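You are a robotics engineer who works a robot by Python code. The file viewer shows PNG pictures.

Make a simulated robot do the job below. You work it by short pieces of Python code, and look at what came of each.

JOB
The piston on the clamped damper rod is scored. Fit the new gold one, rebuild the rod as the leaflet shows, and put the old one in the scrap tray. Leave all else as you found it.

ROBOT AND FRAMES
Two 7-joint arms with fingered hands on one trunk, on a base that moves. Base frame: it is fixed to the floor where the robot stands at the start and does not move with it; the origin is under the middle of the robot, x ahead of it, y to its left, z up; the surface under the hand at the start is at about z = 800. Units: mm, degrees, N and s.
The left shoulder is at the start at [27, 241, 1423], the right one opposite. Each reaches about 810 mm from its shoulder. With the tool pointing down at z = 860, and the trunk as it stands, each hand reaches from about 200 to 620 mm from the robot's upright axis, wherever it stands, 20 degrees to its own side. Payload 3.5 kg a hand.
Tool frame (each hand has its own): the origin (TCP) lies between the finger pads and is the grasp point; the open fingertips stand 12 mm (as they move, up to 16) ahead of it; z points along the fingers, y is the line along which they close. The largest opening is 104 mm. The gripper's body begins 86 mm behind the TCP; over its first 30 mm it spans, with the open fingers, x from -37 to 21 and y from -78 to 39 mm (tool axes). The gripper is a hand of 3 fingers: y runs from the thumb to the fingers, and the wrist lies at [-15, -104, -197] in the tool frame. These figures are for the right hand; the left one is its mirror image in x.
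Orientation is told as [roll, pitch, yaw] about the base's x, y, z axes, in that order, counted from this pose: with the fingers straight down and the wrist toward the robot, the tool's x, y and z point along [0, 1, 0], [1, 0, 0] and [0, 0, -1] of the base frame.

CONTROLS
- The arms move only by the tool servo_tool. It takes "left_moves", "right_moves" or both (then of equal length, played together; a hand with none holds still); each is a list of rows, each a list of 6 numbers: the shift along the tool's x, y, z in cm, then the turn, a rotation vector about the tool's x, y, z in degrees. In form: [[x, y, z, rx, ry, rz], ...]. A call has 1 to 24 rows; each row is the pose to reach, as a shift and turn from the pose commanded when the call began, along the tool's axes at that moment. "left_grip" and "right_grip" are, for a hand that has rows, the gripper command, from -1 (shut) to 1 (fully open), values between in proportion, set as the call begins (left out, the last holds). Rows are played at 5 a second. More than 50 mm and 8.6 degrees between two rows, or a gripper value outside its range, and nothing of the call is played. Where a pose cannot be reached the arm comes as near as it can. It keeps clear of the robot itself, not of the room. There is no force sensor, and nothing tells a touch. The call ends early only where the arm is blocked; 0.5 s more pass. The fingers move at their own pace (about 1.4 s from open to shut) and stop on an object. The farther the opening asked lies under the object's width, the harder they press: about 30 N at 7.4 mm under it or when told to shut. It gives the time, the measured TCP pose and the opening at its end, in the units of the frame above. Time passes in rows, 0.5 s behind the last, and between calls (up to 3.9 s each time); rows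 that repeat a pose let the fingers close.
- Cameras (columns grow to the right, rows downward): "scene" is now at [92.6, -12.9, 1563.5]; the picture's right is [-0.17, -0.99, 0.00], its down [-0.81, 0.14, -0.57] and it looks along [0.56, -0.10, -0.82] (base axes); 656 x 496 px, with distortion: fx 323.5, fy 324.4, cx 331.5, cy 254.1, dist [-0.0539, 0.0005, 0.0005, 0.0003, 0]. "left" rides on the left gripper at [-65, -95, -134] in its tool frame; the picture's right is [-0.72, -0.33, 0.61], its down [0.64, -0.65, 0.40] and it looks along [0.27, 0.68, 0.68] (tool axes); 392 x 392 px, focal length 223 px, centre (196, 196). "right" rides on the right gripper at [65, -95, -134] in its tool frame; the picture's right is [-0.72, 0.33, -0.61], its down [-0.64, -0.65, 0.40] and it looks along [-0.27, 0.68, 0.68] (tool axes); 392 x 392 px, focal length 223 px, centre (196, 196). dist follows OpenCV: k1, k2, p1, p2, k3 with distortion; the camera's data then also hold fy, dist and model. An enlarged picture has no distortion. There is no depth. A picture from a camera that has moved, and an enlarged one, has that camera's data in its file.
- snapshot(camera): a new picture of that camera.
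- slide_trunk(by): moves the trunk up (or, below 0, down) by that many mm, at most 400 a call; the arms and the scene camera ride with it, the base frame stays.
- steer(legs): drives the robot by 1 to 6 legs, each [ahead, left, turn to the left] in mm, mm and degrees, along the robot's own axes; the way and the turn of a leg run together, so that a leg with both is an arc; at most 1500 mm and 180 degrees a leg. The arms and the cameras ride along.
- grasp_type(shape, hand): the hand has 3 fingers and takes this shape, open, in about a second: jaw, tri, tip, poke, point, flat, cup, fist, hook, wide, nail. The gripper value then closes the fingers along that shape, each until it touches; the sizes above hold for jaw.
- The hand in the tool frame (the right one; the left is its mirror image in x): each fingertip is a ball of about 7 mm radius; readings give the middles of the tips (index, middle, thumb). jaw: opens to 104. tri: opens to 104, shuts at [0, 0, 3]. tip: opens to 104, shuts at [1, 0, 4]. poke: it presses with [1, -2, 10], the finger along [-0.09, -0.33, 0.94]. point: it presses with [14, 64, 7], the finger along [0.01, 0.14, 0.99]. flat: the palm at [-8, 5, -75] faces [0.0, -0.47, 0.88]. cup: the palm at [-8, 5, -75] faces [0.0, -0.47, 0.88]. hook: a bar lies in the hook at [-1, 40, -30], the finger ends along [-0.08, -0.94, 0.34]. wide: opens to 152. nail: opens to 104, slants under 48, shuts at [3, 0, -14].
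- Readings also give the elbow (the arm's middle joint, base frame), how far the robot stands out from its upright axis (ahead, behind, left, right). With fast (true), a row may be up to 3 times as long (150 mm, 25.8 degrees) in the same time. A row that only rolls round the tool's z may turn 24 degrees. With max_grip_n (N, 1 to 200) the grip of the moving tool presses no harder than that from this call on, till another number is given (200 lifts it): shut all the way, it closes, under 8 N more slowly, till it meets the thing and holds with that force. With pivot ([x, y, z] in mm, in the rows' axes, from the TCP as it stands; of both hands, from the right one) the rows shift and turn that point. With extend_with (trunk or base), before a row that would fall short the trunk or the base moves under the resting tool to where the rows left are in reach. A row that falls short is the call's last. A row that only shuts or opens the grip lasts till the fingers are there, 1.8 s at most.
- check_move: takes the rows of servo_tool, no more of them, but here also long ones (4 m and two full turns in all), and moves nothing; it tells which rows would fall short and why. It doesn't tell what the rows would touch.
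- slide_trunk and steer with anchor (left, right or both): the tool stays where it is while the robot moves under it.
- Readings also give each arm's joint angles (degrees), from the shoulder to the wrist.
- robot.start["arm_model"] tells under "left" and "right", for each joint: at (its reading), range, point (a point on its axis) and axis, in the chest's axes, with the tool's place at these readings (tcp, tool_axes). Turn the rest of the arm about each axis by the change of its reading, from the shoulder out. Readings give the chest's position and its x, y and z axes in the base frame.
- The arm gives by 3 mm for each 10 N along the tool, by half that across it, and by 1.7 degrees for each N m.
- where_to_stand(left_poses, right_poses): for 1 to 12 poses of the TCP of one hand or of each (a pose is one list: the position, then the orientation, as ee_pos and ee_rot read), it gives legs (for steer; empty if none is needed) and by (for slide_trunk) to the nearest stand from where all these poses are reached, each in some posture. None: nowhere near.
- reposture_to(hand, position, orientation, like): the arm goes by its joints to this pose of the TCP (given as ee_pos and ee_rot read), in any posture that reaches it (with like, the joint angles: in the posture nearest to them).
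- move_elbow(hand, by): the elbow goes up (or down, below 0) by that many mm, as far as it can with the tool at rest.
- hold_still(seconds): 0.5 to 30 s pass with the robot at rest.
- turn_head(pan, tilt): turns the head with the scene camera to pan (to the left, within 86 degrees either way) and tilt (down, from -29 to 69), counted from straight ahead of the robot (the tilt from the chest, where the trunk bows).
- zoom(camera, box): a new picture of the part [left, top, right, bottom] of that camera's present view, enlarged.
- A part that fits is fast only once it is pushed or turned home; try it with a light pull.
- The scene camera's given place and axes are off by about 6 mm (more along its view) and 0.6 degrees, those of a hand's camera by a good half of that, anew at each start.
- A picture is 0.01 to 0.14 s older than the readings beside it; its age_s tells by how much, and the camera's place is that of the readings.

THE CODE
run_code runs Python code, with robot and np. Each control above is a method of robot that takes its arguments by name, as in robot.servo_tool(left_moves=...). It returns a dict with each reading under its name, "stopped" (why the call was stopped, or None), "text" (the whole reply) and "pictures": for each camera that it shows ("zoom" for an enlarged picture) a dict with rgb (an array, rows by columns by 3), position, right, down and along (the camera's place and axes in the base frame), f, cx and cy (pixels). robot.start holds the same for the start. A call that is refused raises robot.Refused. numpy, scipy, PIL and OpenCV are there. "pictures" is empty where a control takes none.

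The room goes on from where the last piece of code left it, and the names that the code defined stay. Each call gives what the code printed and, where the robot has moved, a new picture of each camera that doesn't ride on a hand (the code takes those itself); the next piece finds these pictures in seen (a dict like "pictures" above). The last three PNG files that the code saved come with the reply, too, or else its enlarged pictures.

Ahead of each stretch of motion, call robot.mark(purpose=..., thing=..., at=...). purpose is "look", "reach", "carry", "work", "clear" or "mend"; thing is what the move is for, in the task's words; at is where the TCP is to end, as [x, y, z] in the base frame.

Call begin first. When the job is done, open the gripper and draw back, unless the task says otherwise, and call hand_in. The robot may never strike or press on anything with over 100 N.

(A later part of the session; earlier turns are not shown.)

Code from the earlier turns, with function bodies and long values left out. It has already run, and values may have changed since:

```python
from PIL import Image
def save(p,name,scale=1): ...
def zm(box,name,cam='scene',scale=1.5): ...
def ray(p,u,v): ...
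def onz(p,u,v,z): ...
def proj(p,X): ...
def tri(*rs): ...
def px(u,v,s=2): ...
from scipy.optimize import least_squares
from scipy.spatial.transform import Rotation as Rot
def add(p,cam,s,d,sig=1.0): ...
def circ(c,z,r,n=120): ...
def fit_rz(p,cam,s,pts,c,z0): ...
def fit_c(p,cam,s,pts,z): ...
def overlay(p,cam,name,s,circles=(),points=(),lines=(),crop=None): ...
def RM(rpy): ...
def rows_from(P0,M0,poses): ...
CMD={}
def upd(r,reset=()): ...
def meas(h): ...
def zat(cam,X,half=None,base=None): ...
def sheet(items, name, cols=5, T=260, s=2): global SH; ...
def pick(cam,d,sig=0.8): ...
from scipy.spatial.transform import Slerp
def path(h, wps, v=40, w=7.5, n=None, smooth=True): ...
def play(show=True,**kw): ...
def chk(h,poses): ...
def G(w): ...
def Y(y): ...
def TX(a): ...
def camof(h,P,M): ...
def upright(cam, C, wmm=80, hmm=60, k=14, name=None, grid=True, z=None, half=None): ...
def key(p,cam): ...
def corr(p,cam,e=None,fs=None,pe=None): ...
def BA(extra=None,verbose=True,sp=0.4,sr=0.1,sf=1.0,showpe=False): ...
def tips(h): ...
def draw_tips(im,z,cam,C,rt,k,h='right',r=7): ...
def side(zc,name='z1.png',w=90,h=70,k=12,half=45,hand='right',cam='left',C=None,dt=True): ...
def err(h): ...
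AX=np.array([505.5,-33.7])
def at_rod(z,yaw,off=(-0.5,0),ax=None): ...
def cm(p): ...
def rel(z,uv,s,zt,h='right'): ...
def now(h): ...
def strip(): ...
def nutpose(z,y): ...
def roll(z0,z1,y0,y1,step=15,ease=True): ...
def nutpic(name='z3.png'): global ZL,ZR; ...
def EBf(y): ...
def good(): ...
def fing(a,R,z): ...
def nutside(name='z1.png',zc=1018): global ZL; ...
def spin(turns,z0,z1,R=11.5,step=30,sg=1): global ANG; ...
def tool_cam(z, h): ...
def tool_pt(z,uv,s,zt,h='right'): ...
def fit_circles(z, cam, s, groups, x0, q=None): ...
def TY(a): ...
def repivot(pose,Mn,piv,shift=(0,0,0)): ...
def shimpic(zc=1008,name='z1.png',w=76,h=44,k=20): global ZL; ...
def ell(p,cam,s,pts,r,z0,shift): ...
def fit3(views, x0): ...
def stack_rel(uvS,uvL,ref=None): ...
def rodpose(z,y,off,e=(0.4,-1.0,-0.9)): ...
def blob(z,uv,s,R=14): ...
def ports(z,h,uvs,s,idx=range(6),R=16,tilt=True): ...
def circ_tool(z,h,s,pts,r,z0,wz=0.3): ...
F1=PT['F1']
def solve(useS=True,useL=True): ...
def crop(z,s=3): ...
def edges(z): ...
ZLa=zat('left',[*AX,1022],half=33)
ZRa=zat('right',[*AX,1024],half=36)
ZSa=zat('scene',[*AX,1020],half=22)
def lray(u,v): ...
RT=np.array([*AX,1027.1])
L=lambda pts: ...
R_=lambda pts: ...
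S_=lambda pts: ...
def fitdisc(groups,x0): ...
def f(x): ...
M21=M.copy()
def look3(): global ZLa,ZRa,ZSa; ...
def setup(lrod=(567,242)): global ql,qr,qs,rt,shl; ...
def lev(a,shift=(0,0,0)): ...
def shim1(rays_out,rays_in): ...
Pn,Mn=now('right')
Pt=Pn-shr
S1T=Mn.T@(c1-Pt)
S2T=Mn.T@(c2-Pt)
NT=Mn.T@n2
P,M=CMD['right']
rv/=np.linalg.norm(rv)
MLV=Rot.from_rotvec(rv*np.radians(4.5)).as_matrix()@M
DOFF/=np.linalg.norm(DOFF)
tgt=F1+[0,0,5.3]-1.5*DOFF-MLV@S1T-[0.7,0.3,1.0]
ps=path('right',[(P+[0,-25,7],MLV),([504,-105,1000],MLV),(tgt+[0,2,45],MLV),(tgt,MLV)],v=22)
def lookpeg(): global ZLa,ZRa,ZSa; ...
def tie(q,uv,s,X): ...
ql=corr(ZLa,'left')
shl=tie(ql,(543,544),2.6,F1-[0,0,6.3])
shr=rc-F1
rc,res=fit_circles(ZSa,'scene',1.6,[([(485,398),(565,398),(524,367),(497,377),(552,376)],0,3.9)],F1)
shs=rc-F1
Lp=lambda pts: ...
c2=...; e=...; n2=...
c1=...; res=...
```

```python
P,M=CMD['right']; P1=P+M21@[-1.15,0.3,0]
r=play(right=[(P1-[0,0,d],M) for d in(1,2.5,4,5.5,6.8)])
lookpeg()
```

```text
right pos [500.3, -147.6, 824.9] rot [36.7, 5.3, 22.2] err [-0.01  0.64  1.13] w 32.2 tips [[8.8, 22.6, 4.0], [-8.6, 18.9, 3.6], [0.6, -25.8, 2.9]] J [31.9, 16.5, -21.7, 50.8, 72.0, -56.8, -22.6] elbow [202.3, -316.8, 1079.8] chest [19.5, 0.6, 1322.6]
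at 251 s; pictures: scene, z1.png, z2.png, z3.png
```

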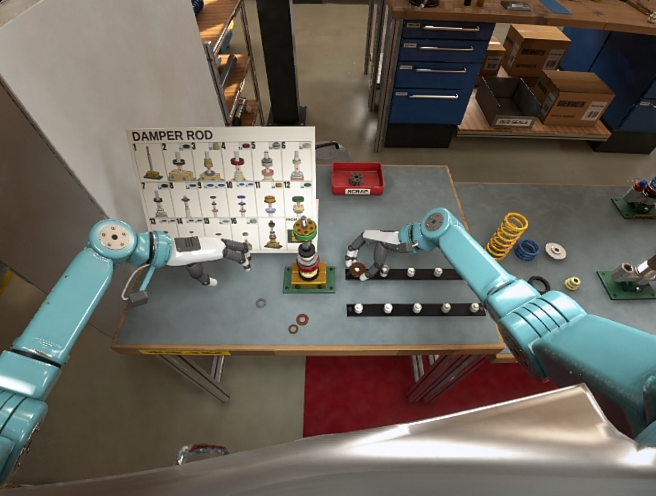

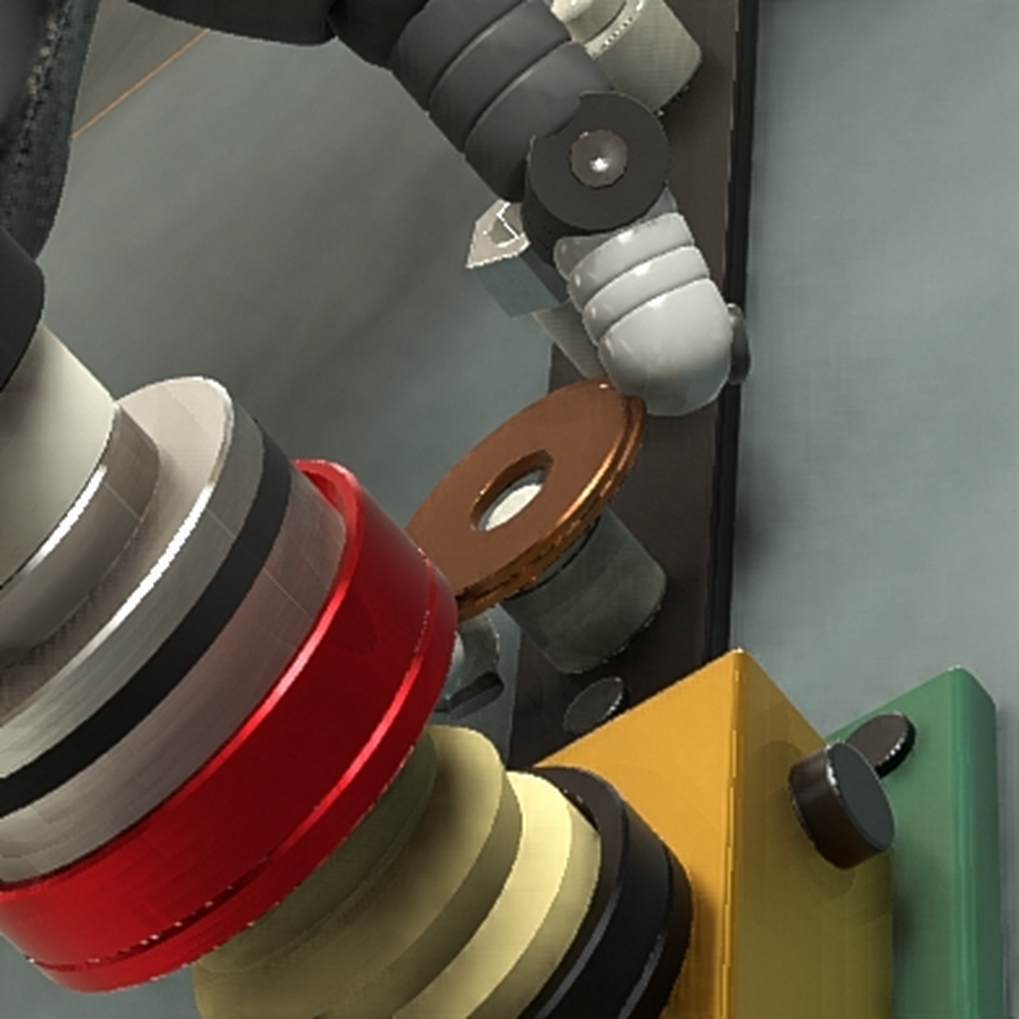

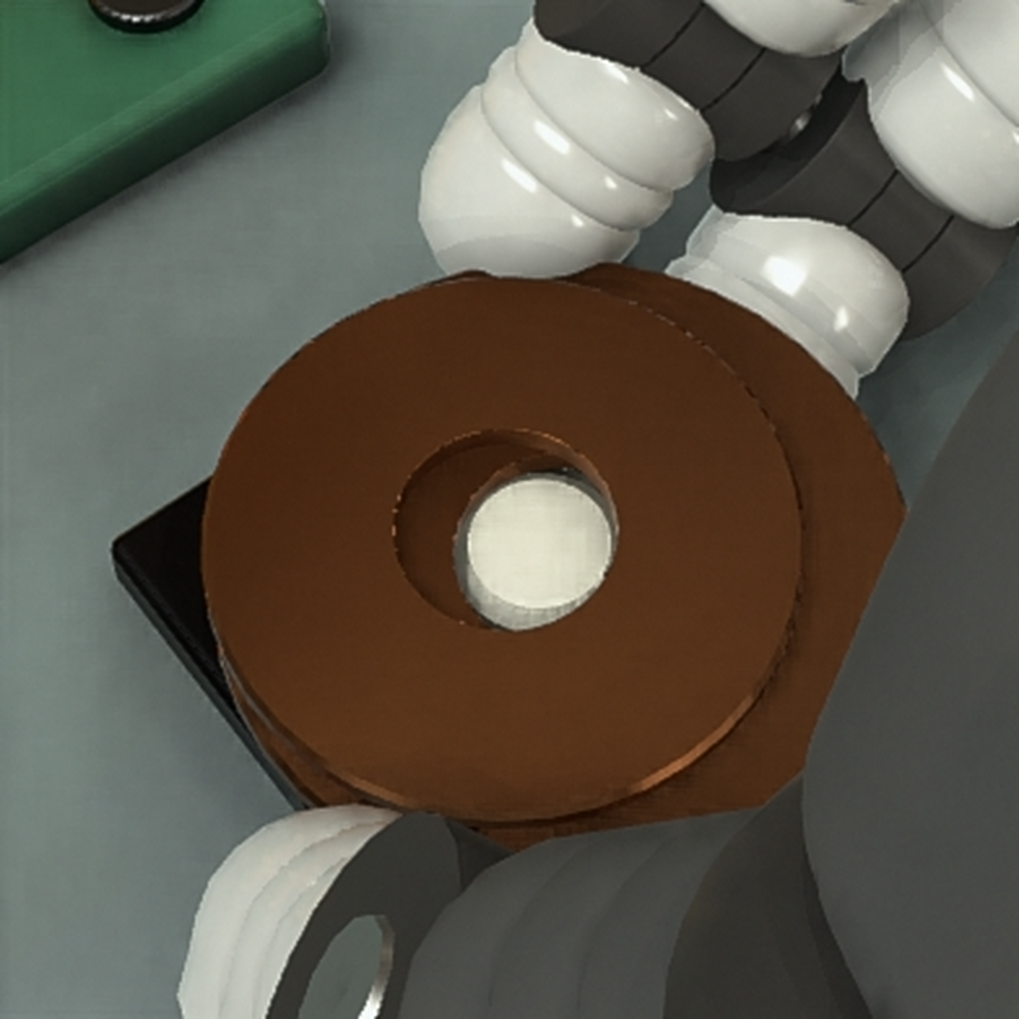

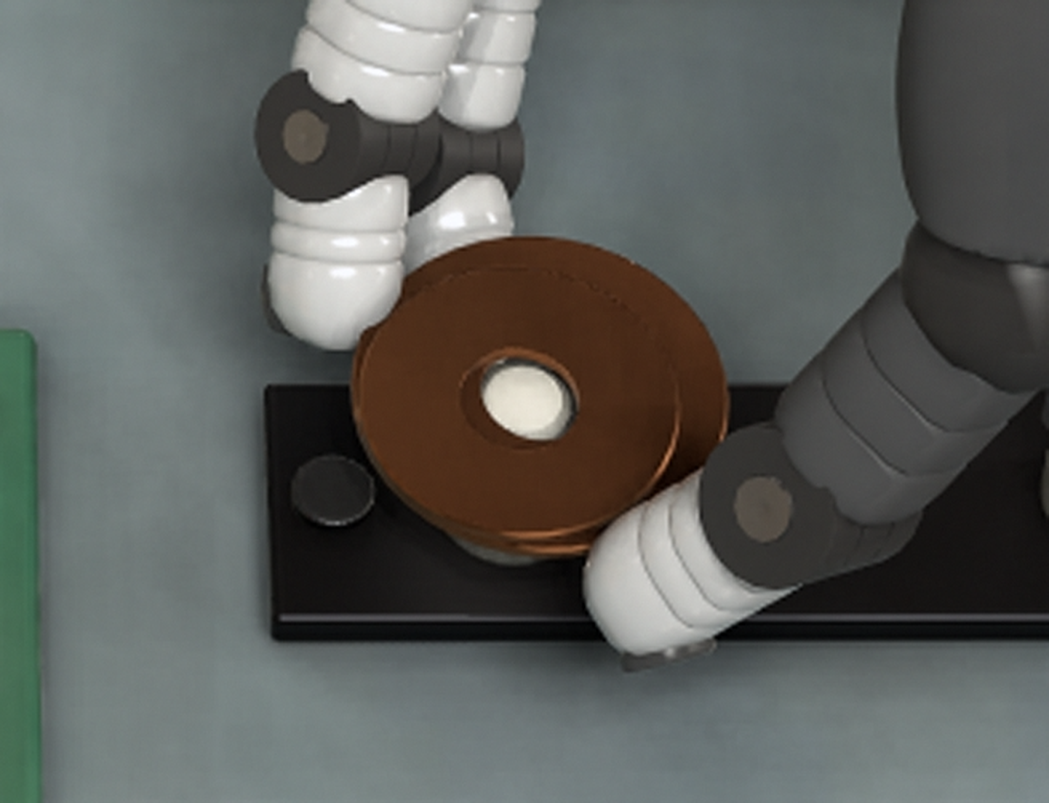

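```python
P,M=CMD['right']; d=M21@[0.97,-0.24,0]
r=play(right=[(P+d*s-[0,0,dz],M) for s,dz in((0.3,0.6),(1.2,1.0),(2.2,1.1),(3.0,1.1))])
lookpeg()
```

```text
right pos [500.2, -146.2, 822.9] rot [36.5, 5.2, 22.1] err [ 1.61 -0.42  0.23] w 32.3 tips [[9.0, 22.8, 3.7], [-8.6, 18.9, 3.6], [0.6, -25.8, 2.9]] J [31.8, 16.2, -21.8, 50.6, 71.9, -56.5, -22.8] elbow [202.7, -316.7, 1080.6] chest [19.5, 0.5, 1322.5]
at 252 s; pictures: scene, z1.png, z2.png, z3.png
```

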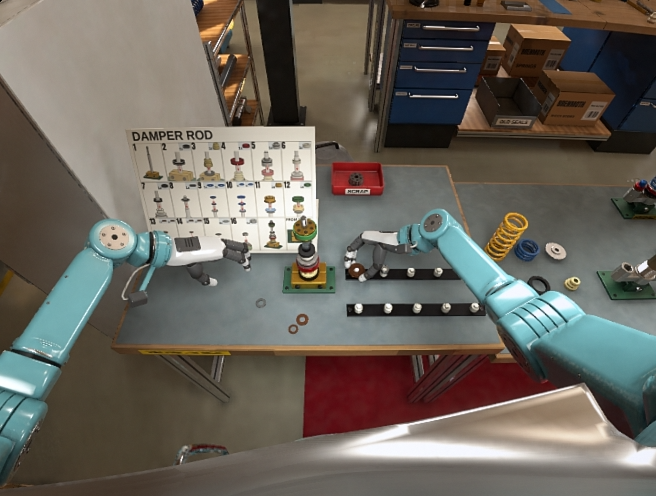

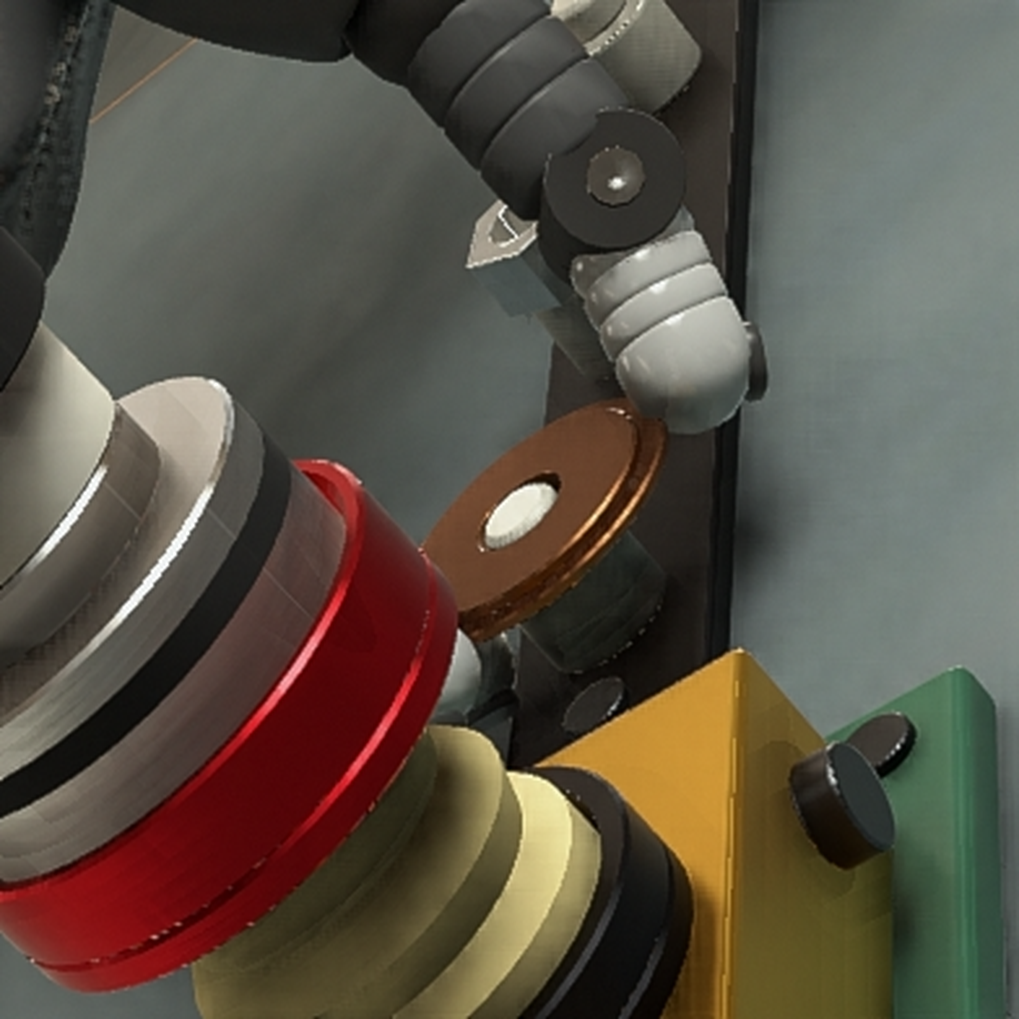

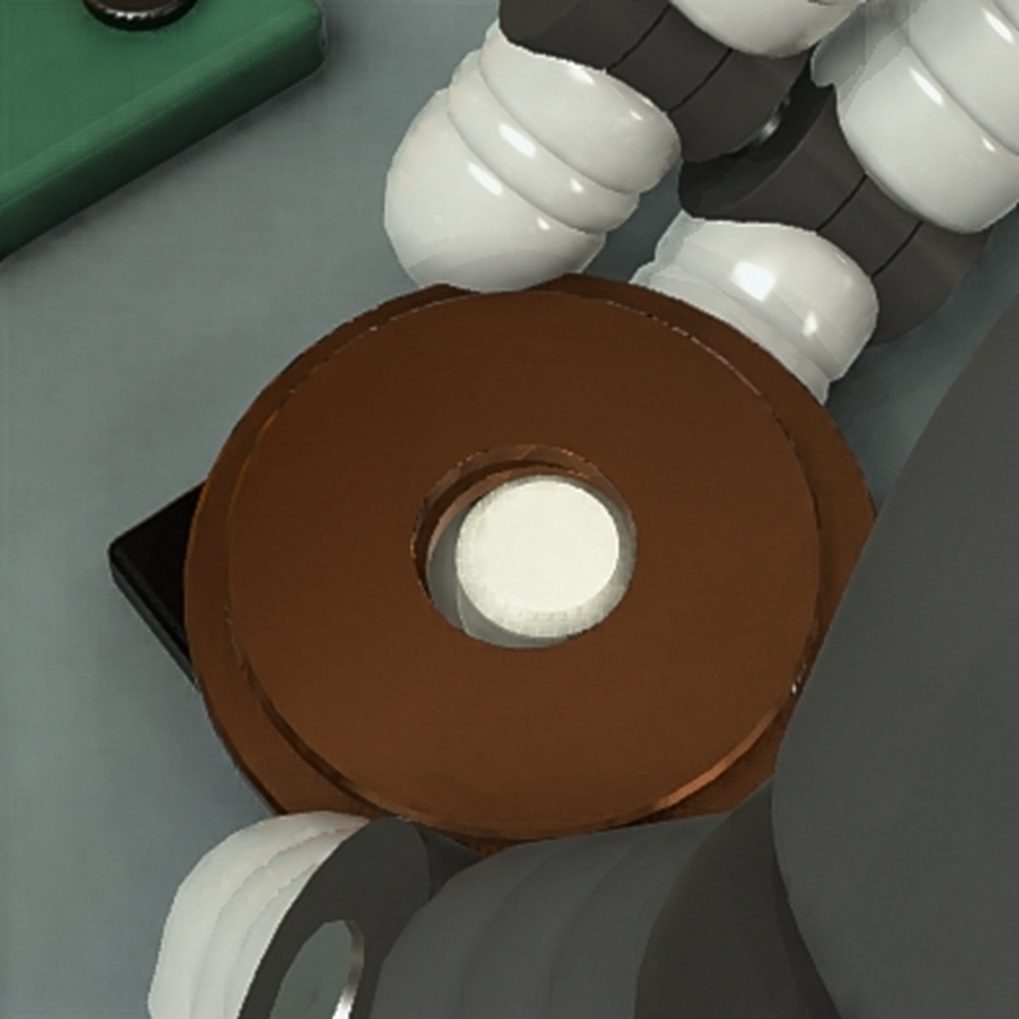

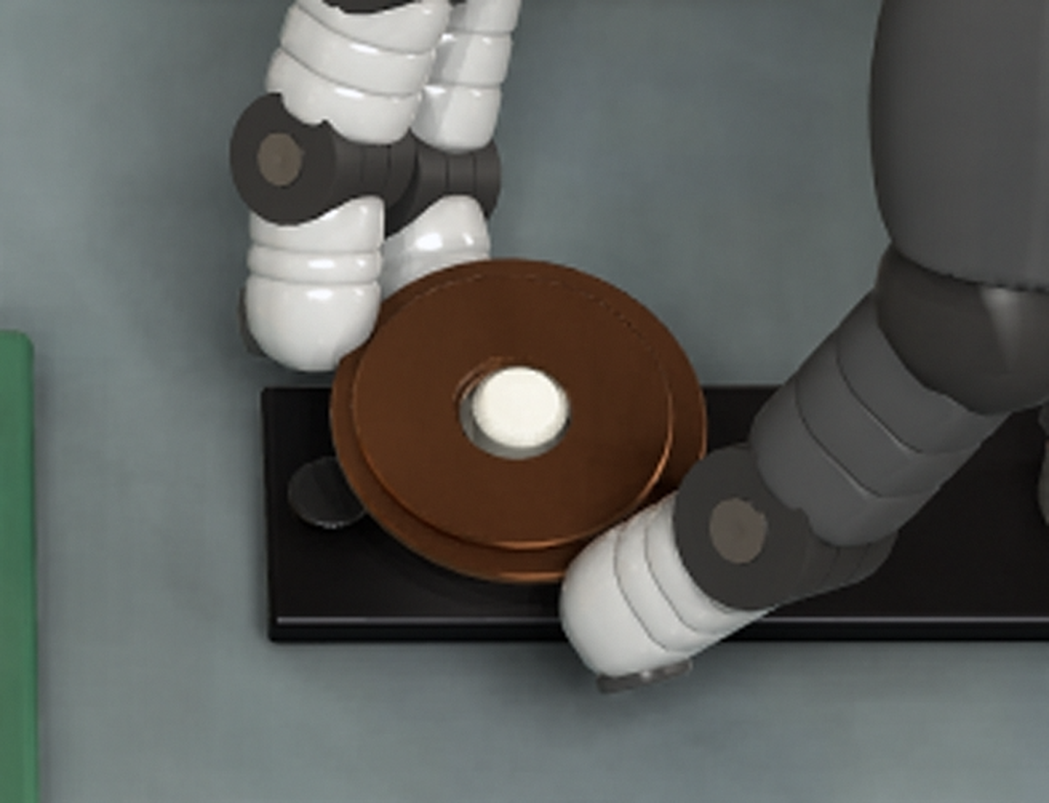

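```python
P,M=CMD['right']; P1=P-d*1.1-[0,0,0.6]
r=play(right=[(P1,M)],show=False)
r=play(right=[(P1,M)]*2,right_grip=G(54),show=False)
MS1=Y(23); SP=np.array([F1[0]-0.5,F1[1]-0.1,823.2])
robot.mark(purpose='mend',thing='brown shims',at=SP.round(0).tolist())
ps=path('right',[((P1+SP)/2+[0,0,3],Slerp([0,1],Rot.from_matrix([M,MS1]))(0.5).as_matrix()),(SP,MS1)],w=7.8)
r=play(right=ps)
ZL1=zat('left',F1-[0,0,4],half=33); save(ZL1,'z1.png',2.4)
ZR1=zat('right',now('right')[0],half=55); save(ZR1,'z2.png',2.4)
ZS1=zat('scene',F1-[0,0,4],half=28); save(ZS1,'z3.png',1.5)
print(now('right')[0])
```

```text
right pos [500.6, -145.3, 823.4] rot [0.1, -0.6, 22.7] err [0.46 1.8  0.2 ] w 53.7 tips [[8.7, 33.3, 3.9], [-7.7, 34.1, 3.2], [-0.3, -36.4, 3.4]] J [22.5, 18.3, -33.7, 80.8, 21.4, -50.9, 7.1] elbow [157.4, -321.2, 1053.7] chest [19.5, 0.5, 1322.5]
[ 500.63 -145.9   824.11]
at 256 s; pictures: scene, z1.png, z2.png, z3.png
```

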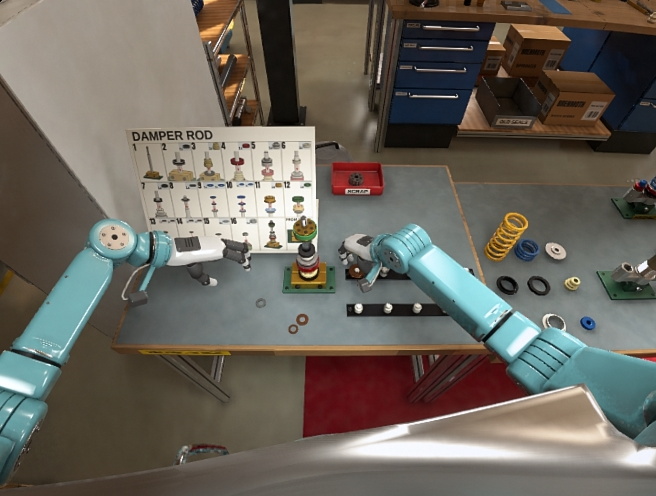

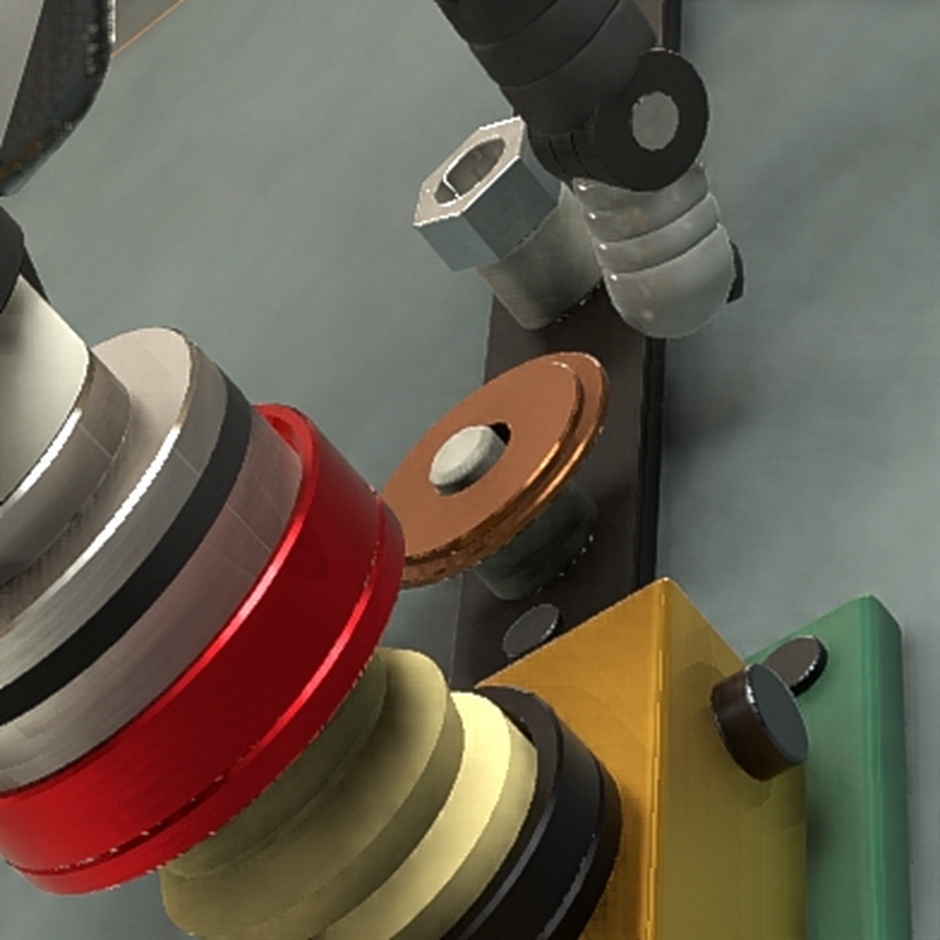

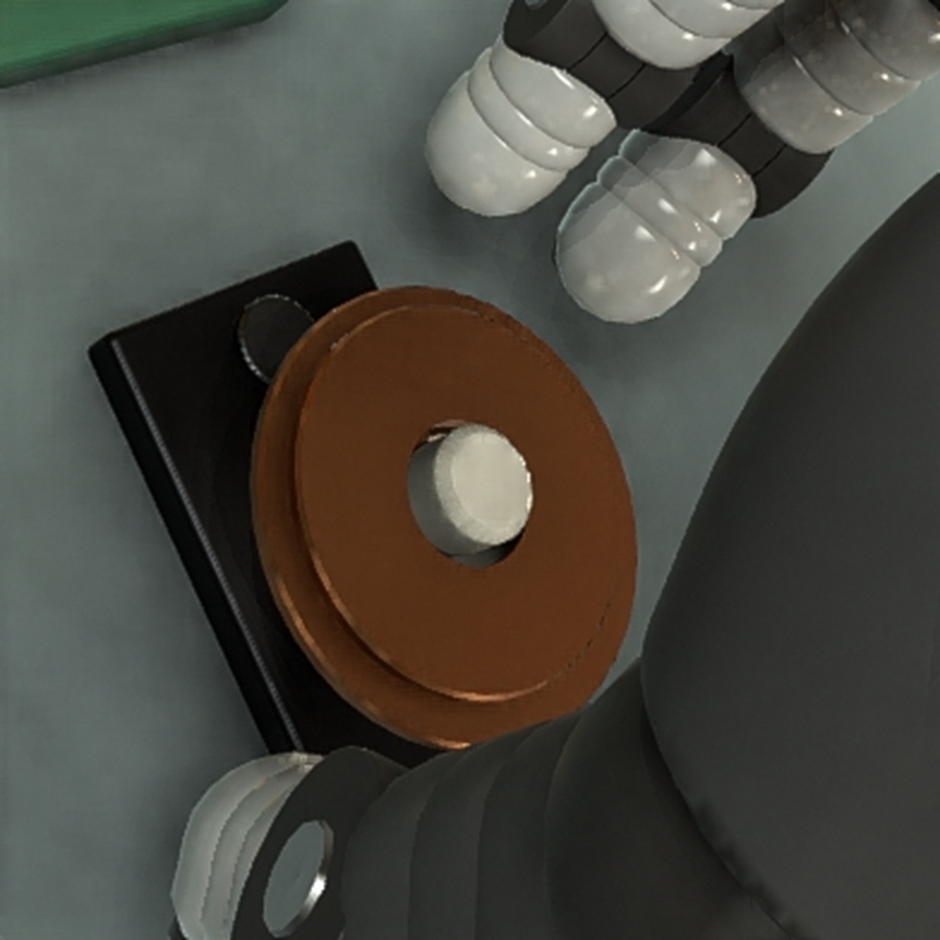

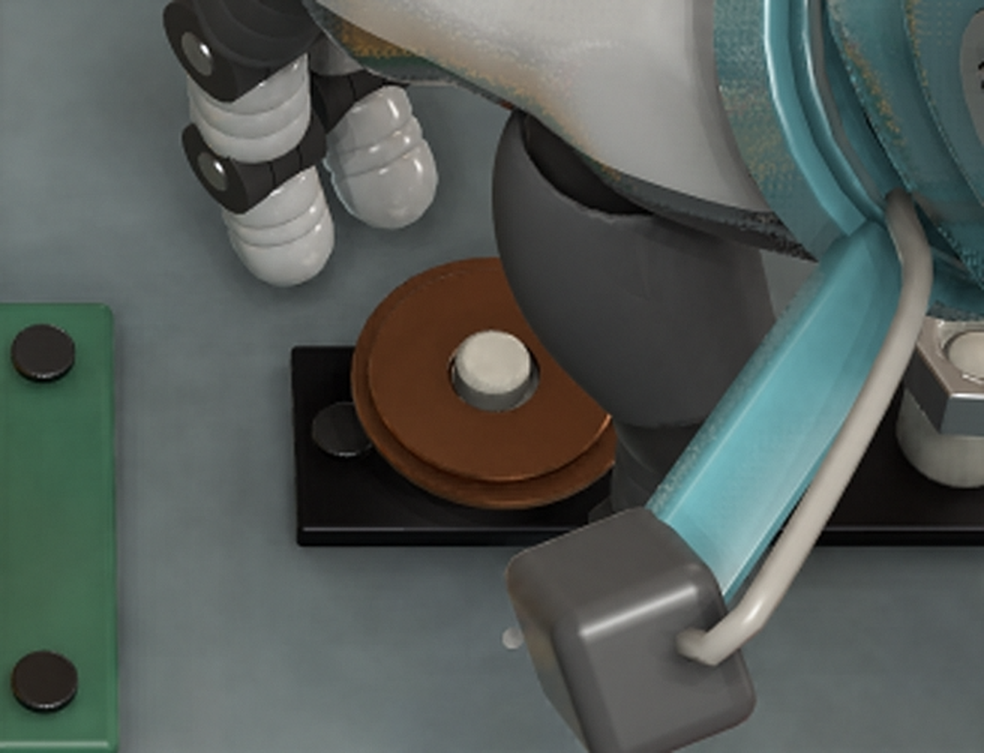

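```python
Pn,Mn=now('right'); T=np.array([[8.7,33.7,4.0],[-7.9,33.8,3.8],[0,-35,3.0]])
qt=tool_cam(ZR1,'right'); qs=corr(ZS1,'scene'); ql=corr(ZL1,'left')
def solve(useS=True,useL=True):
    def f(x):
        W=x[:3]; B=x[3:].reshape(3,3); out=list((proj(qt,W)-np.array(px(488,486,2.4)))*1.0)
        out+=list(proj(qt,B[0])-np.array(px(493,150,2.4)))+list(proj(qt,B[1])-np.array(px(622,257,2.4)))
        w=lambda X:Pn+Mn@X
        if useS:
            for k,uv in[(0,(282,234)),(1,(386,178))]:
                out+=list((proj(qs,w(B[k]))-proj(qs,w(W)))-(np.array(px(*uv,1.5))-px(495,358,1.5)))
        if useL: out+=list((proj(ql,w(B[2]))-proj(ql,w(W)))-(np.array(px(669,276,2.4))-px(462,454,2.4)))
        return out+list((B-T).ravel()*1.5)
    so=least_squares(f,np.r_[0,0,-2,T.ravel()]); return so.x[:3],np.abs(so.fun).max()
for a in[(1,1),(1,0),(0,1)]: print(a,solve(*a))
W=solve()[0]
p1=[(415,286),(256,480),(634,560),(295,345),(520,320),(295,635),(455,745),(590,695),(365,710)]
p2=[(430,305),(298,470),(335,345),(500,322),(330,605),(475,697),(580,660),(608,610)]
print(circ_tool(ZR1,'right',2.4,p1,19.7,W[2]+4.5,3),circ_tool(ZR1,'right',2.4,p2,16.7,W[2]+2.75,3))
print('pin by readings',Mn.T@(F1-Pn))
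```

```text
(1, 1) (array([-1.92, -0.5 , -0.22]), np.float64(0.9671055011082501))
(1, 0) (array([-0.82, -1.9 , -2.63]), np.float64(1.030611366798798))
(0, 1) (array([-2.03, -0.12,  0.05]), np.float64(0.9328655686480722))
(array([-2.04, -0.91,  4.23]), np.float64(0.673449569703191)) (array([-1.62, -0.53,  2.48]), np.float64(0.6935149029018817))
pin by readings [-1.02 -0.4  -1.52]
at 256 s; pictures: none, as the robot has not moved
```

```python
P,M=CMD['right']; P1=P+M@[-1.6,-0.4,0.9]
r=play(right=[(P1,M)]*6,right_grip=-1,max_grip_n=3)
ZR2=zat('right',now('right')[0],half=55)
robot.mark(purpose='carry',thing='two large brown shims',at=[505,-33,1030])
r=play(right=[(P1+[0,0,d_],M) for d_ in(1.5,4,8,12,14)])
ZR3=zat('right',now('right')[0],half=55)
Image.fromarray(np.hstack([crop(ZR2),crop(ZR3)])).save('z1.png'); save(ZR3,'z2.png',2.4)
save(zat('left',F1+[0,0,5],half=33),'z3.png',2.4)
```

```text
right pos [500.9, -147.9, 823.3] rot [0.2, -0.5, 22.7] err [0.5  0.83 1.  ] w 34.4 tips [[8.4, 22.6, 4.4], [-8.6, 23.2, 3.8], [0.5, -27.0, 2.4]] J [22.5, 18.5, -33.7, 80.4, 21.8, -50.6, 6.7] elbow [160.8, -321.6, 1056.8] chest [19.5, 0.5, 1322.5]
right pos [500.5, -148.2, 838.5] rot [0.2, -0.6, 22.7] err [0.1  0.53 2.2 ] w 34.3 tips [[8.4, 22.6, 4.4], [-8.6, 23.2, 3.8], [0.5, -27.0, 2.4]] J [22.4, 19.3, -33.2, 83.9, 21.9, -53.4, 7.5] elbow [156.1, -323.5, 1054.5] chest [19.6, 0.6, 1322.5]
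at 259 s; pictures: scene, z1.png, z2.png, z3.png
```

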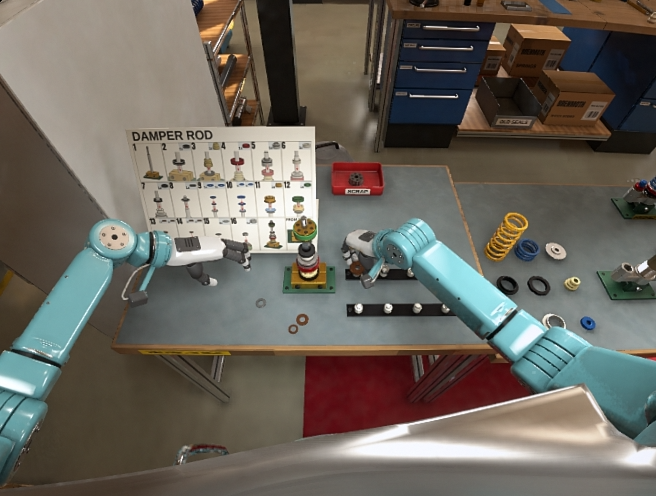

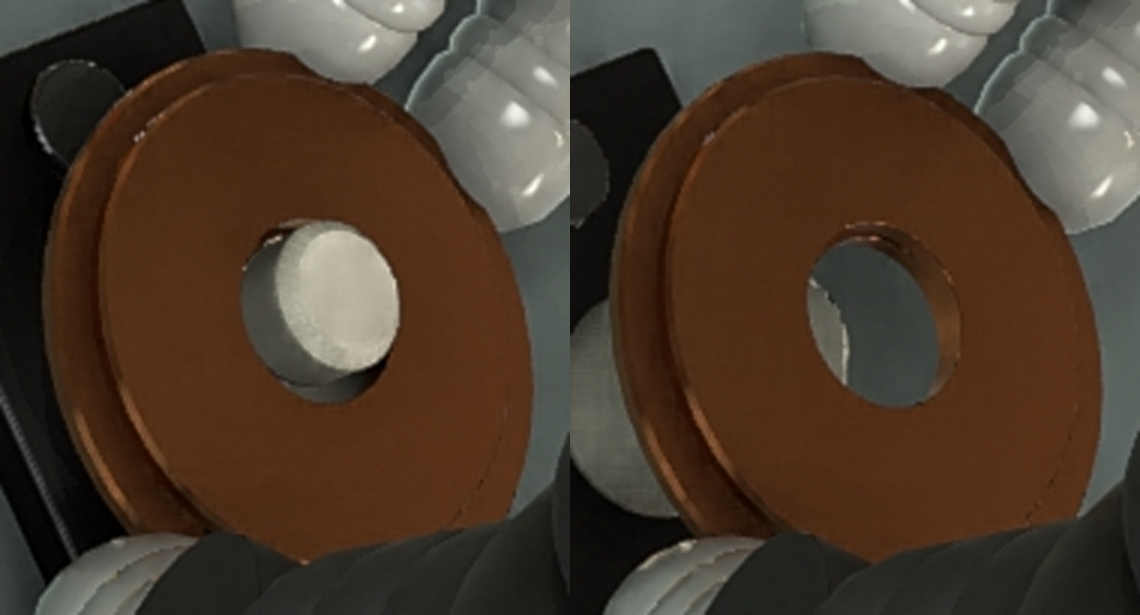

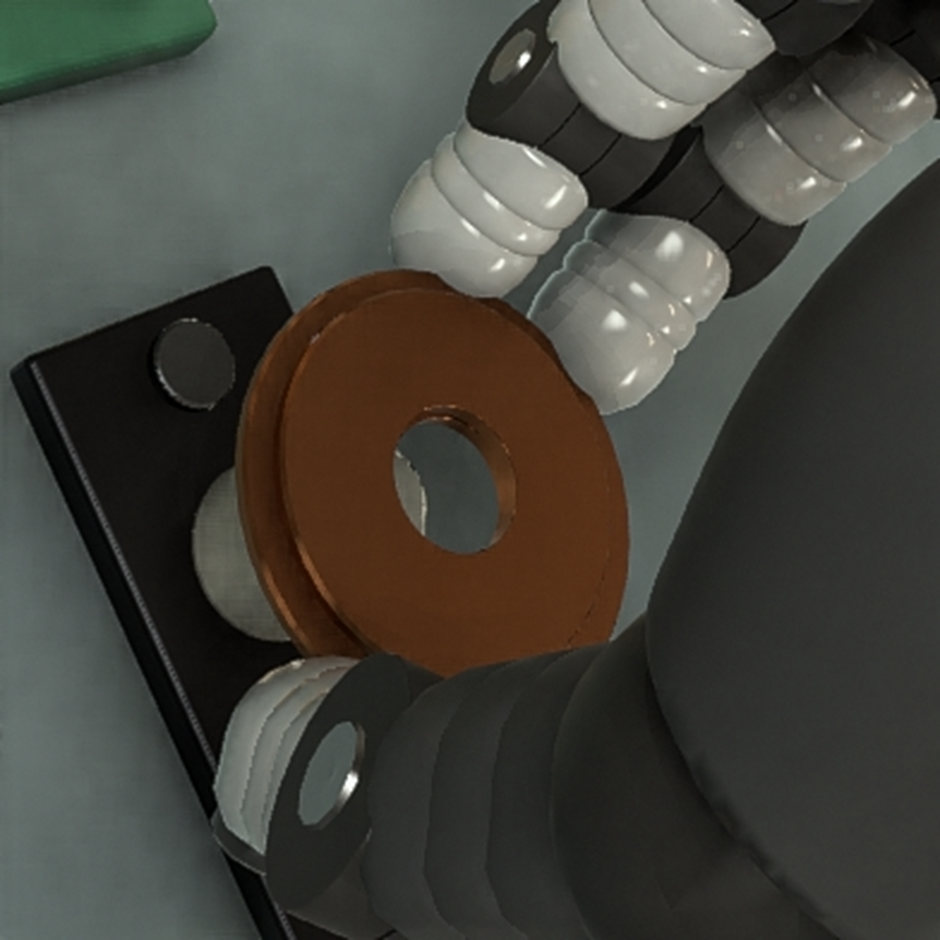

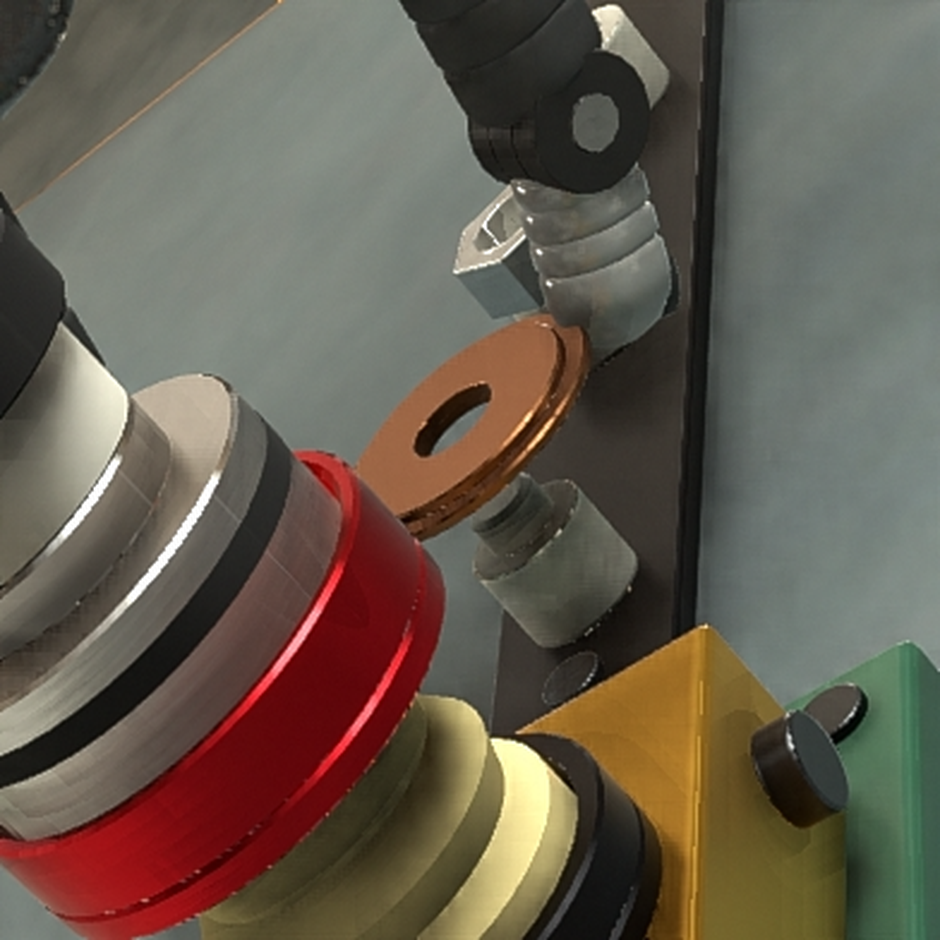

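```python
tgt=(np.array([505.6,-32.2,1034.0]),Y(21))
ps=path('right',[([502,-140,930],Y(22)),([503,-112,1020],Y(22)),([504,-70,1049],Y(21)),(tgt[0]+[0,-3,11],Y(21)),tgt],v=24)
r=play(right=ps)
look3()
```

```text
right pos [506.0, -31.1, 1033.0] rot [0.0, 0.0, 20.8] err [ 0.4  1.1 -1. ] w 33.7 tips [[8.4, 22.6, 4.4], [-8.6, 23.2, 3.8], [0.5, -27.0, 2.4]] J [44.7, 11.2, -44.6, 100.1, 21.2, -87.8, 29.3] elbow [253.7, -279.2, 1112.6] chest [19.6, 0.5, 1322.3]
at 262 s; pictures: scene, z1.png, z2.png, z3.png
```

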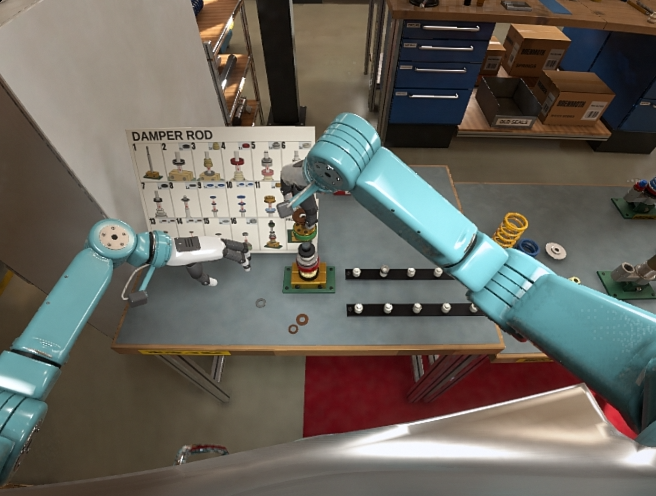

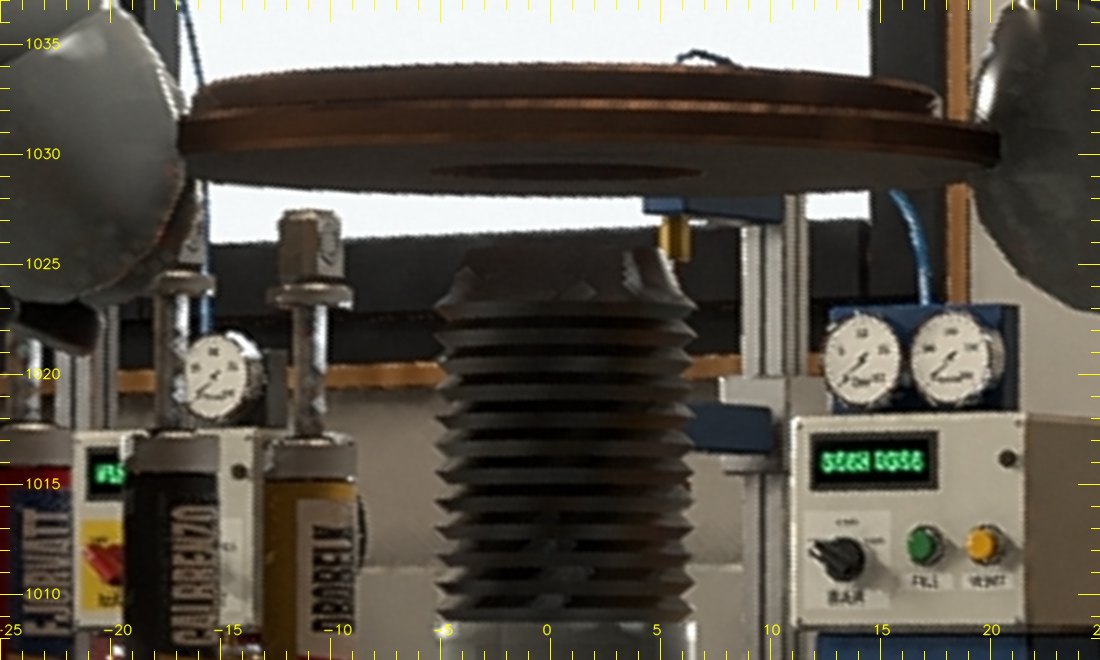

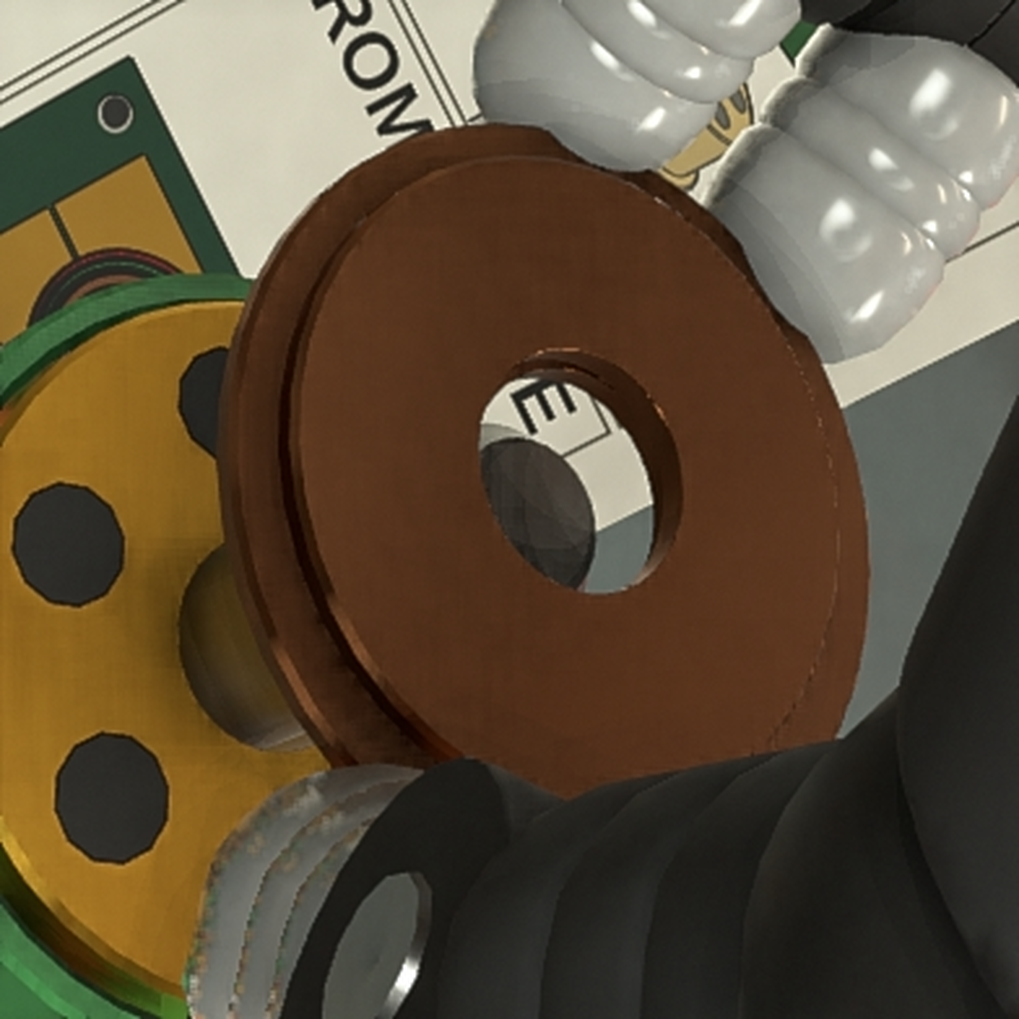

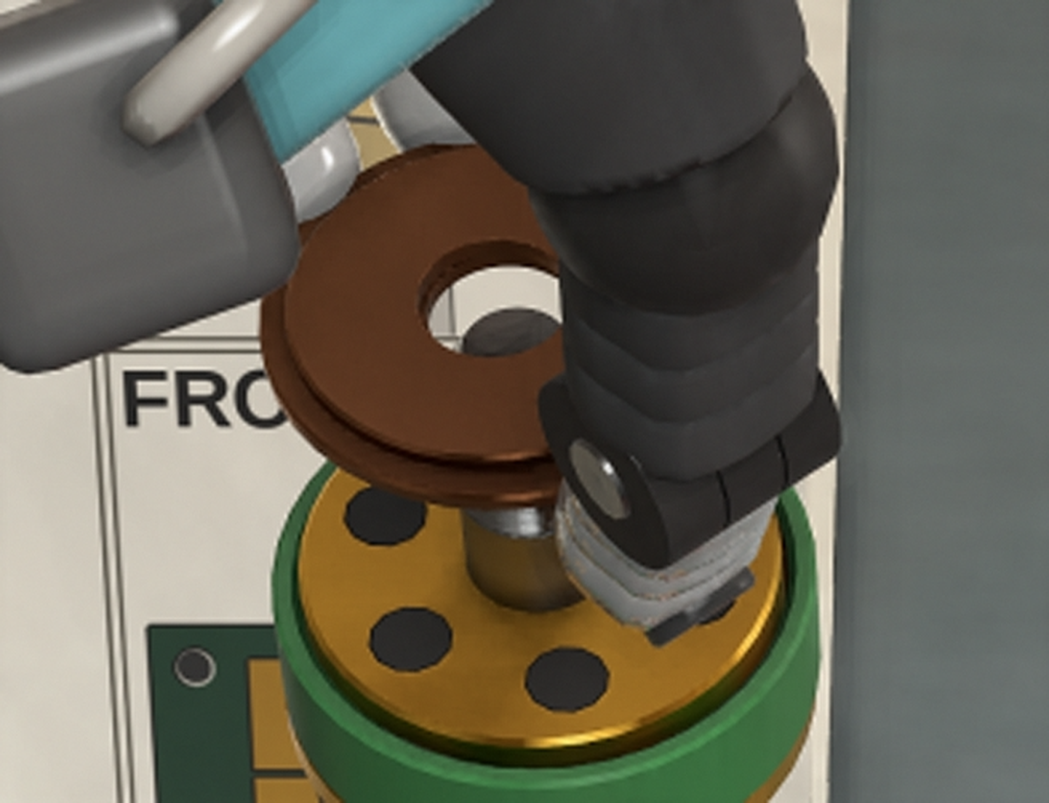

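```python
def rel(zs,sS,sRod,rS,rRod,zh):
    # hole (top edge at height zh over the rod's top) against the rod's flat tip, per camera, in the axes of yaw 21
    out=[]
    for z,cam,s,hole,rod in[(ZSa,'scene',1.6,sS,sRod),(ZRa,'right',2.6,rS,rRod)]:
        if not hole: continue
        a,ra=fit_circles(z,cam,s,hole,[*AX,RT[2]+zh]); b,rb=fit_circles(z,cam,s,rod,RT)
        print(cam,(M21.T@(a-b))[:2].round(2),'res',np.abs(ra).max().round(2),np.abs(rb).max().round(2))
rel(None,[([(418,300),(498,240),(498,357),(440,260),(442,338),(545,347)],0,6.3),([(286,300),(490,460),(350,410),(330,205)],0,16.7)],
    [([(461,346),(475,321),(518,308),(555,318)],0,4.3),([(467,560),(525,608),(485,595),(570,598)],-26.1,6.0)],
    [([(478,450),(683,490),(560,348),(600,594),(510,375),(640,385),(515,545),(660,565)],0,6.3)],
    [([(510,438),(560,457),(595,525),(585,578),(485,447)],0,4.3)],3.3+3.5)
```

```text
scene [ 1.32 -0.22] res 0.63 0.22
right [1.42 0.02] res 0.18 0.1
at 262 s; pictures: none, as the robot has not moved
```

```python
P,M=CMD['right']; P1=P+M21@[-1.4,0.05,0]
r=play(right=[(P1-[0,0,d_],M) for d_ in(1,2.5,3.9)])
look3()
```

```text
right pos [506.2, -33.5, 1030.8] rot [0.1, 0.0, 20.8] err [ 0.05 -0.01  0.7 ] w 33.7 tips [[8.4, 22.6, 4.4], [-8.6, 23.2, 3.8], [0.5, -27.0, 2.4]] J [44.3, 11.6, -44.5, 100.3, 21.2, -87.4, 29.2] elbow [253.6, -281.9, 1108.3] chest [19.6, 0.5, 1322.3]
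at 263 s; pictures: scene, z1.png, z2.png, z3.png
```

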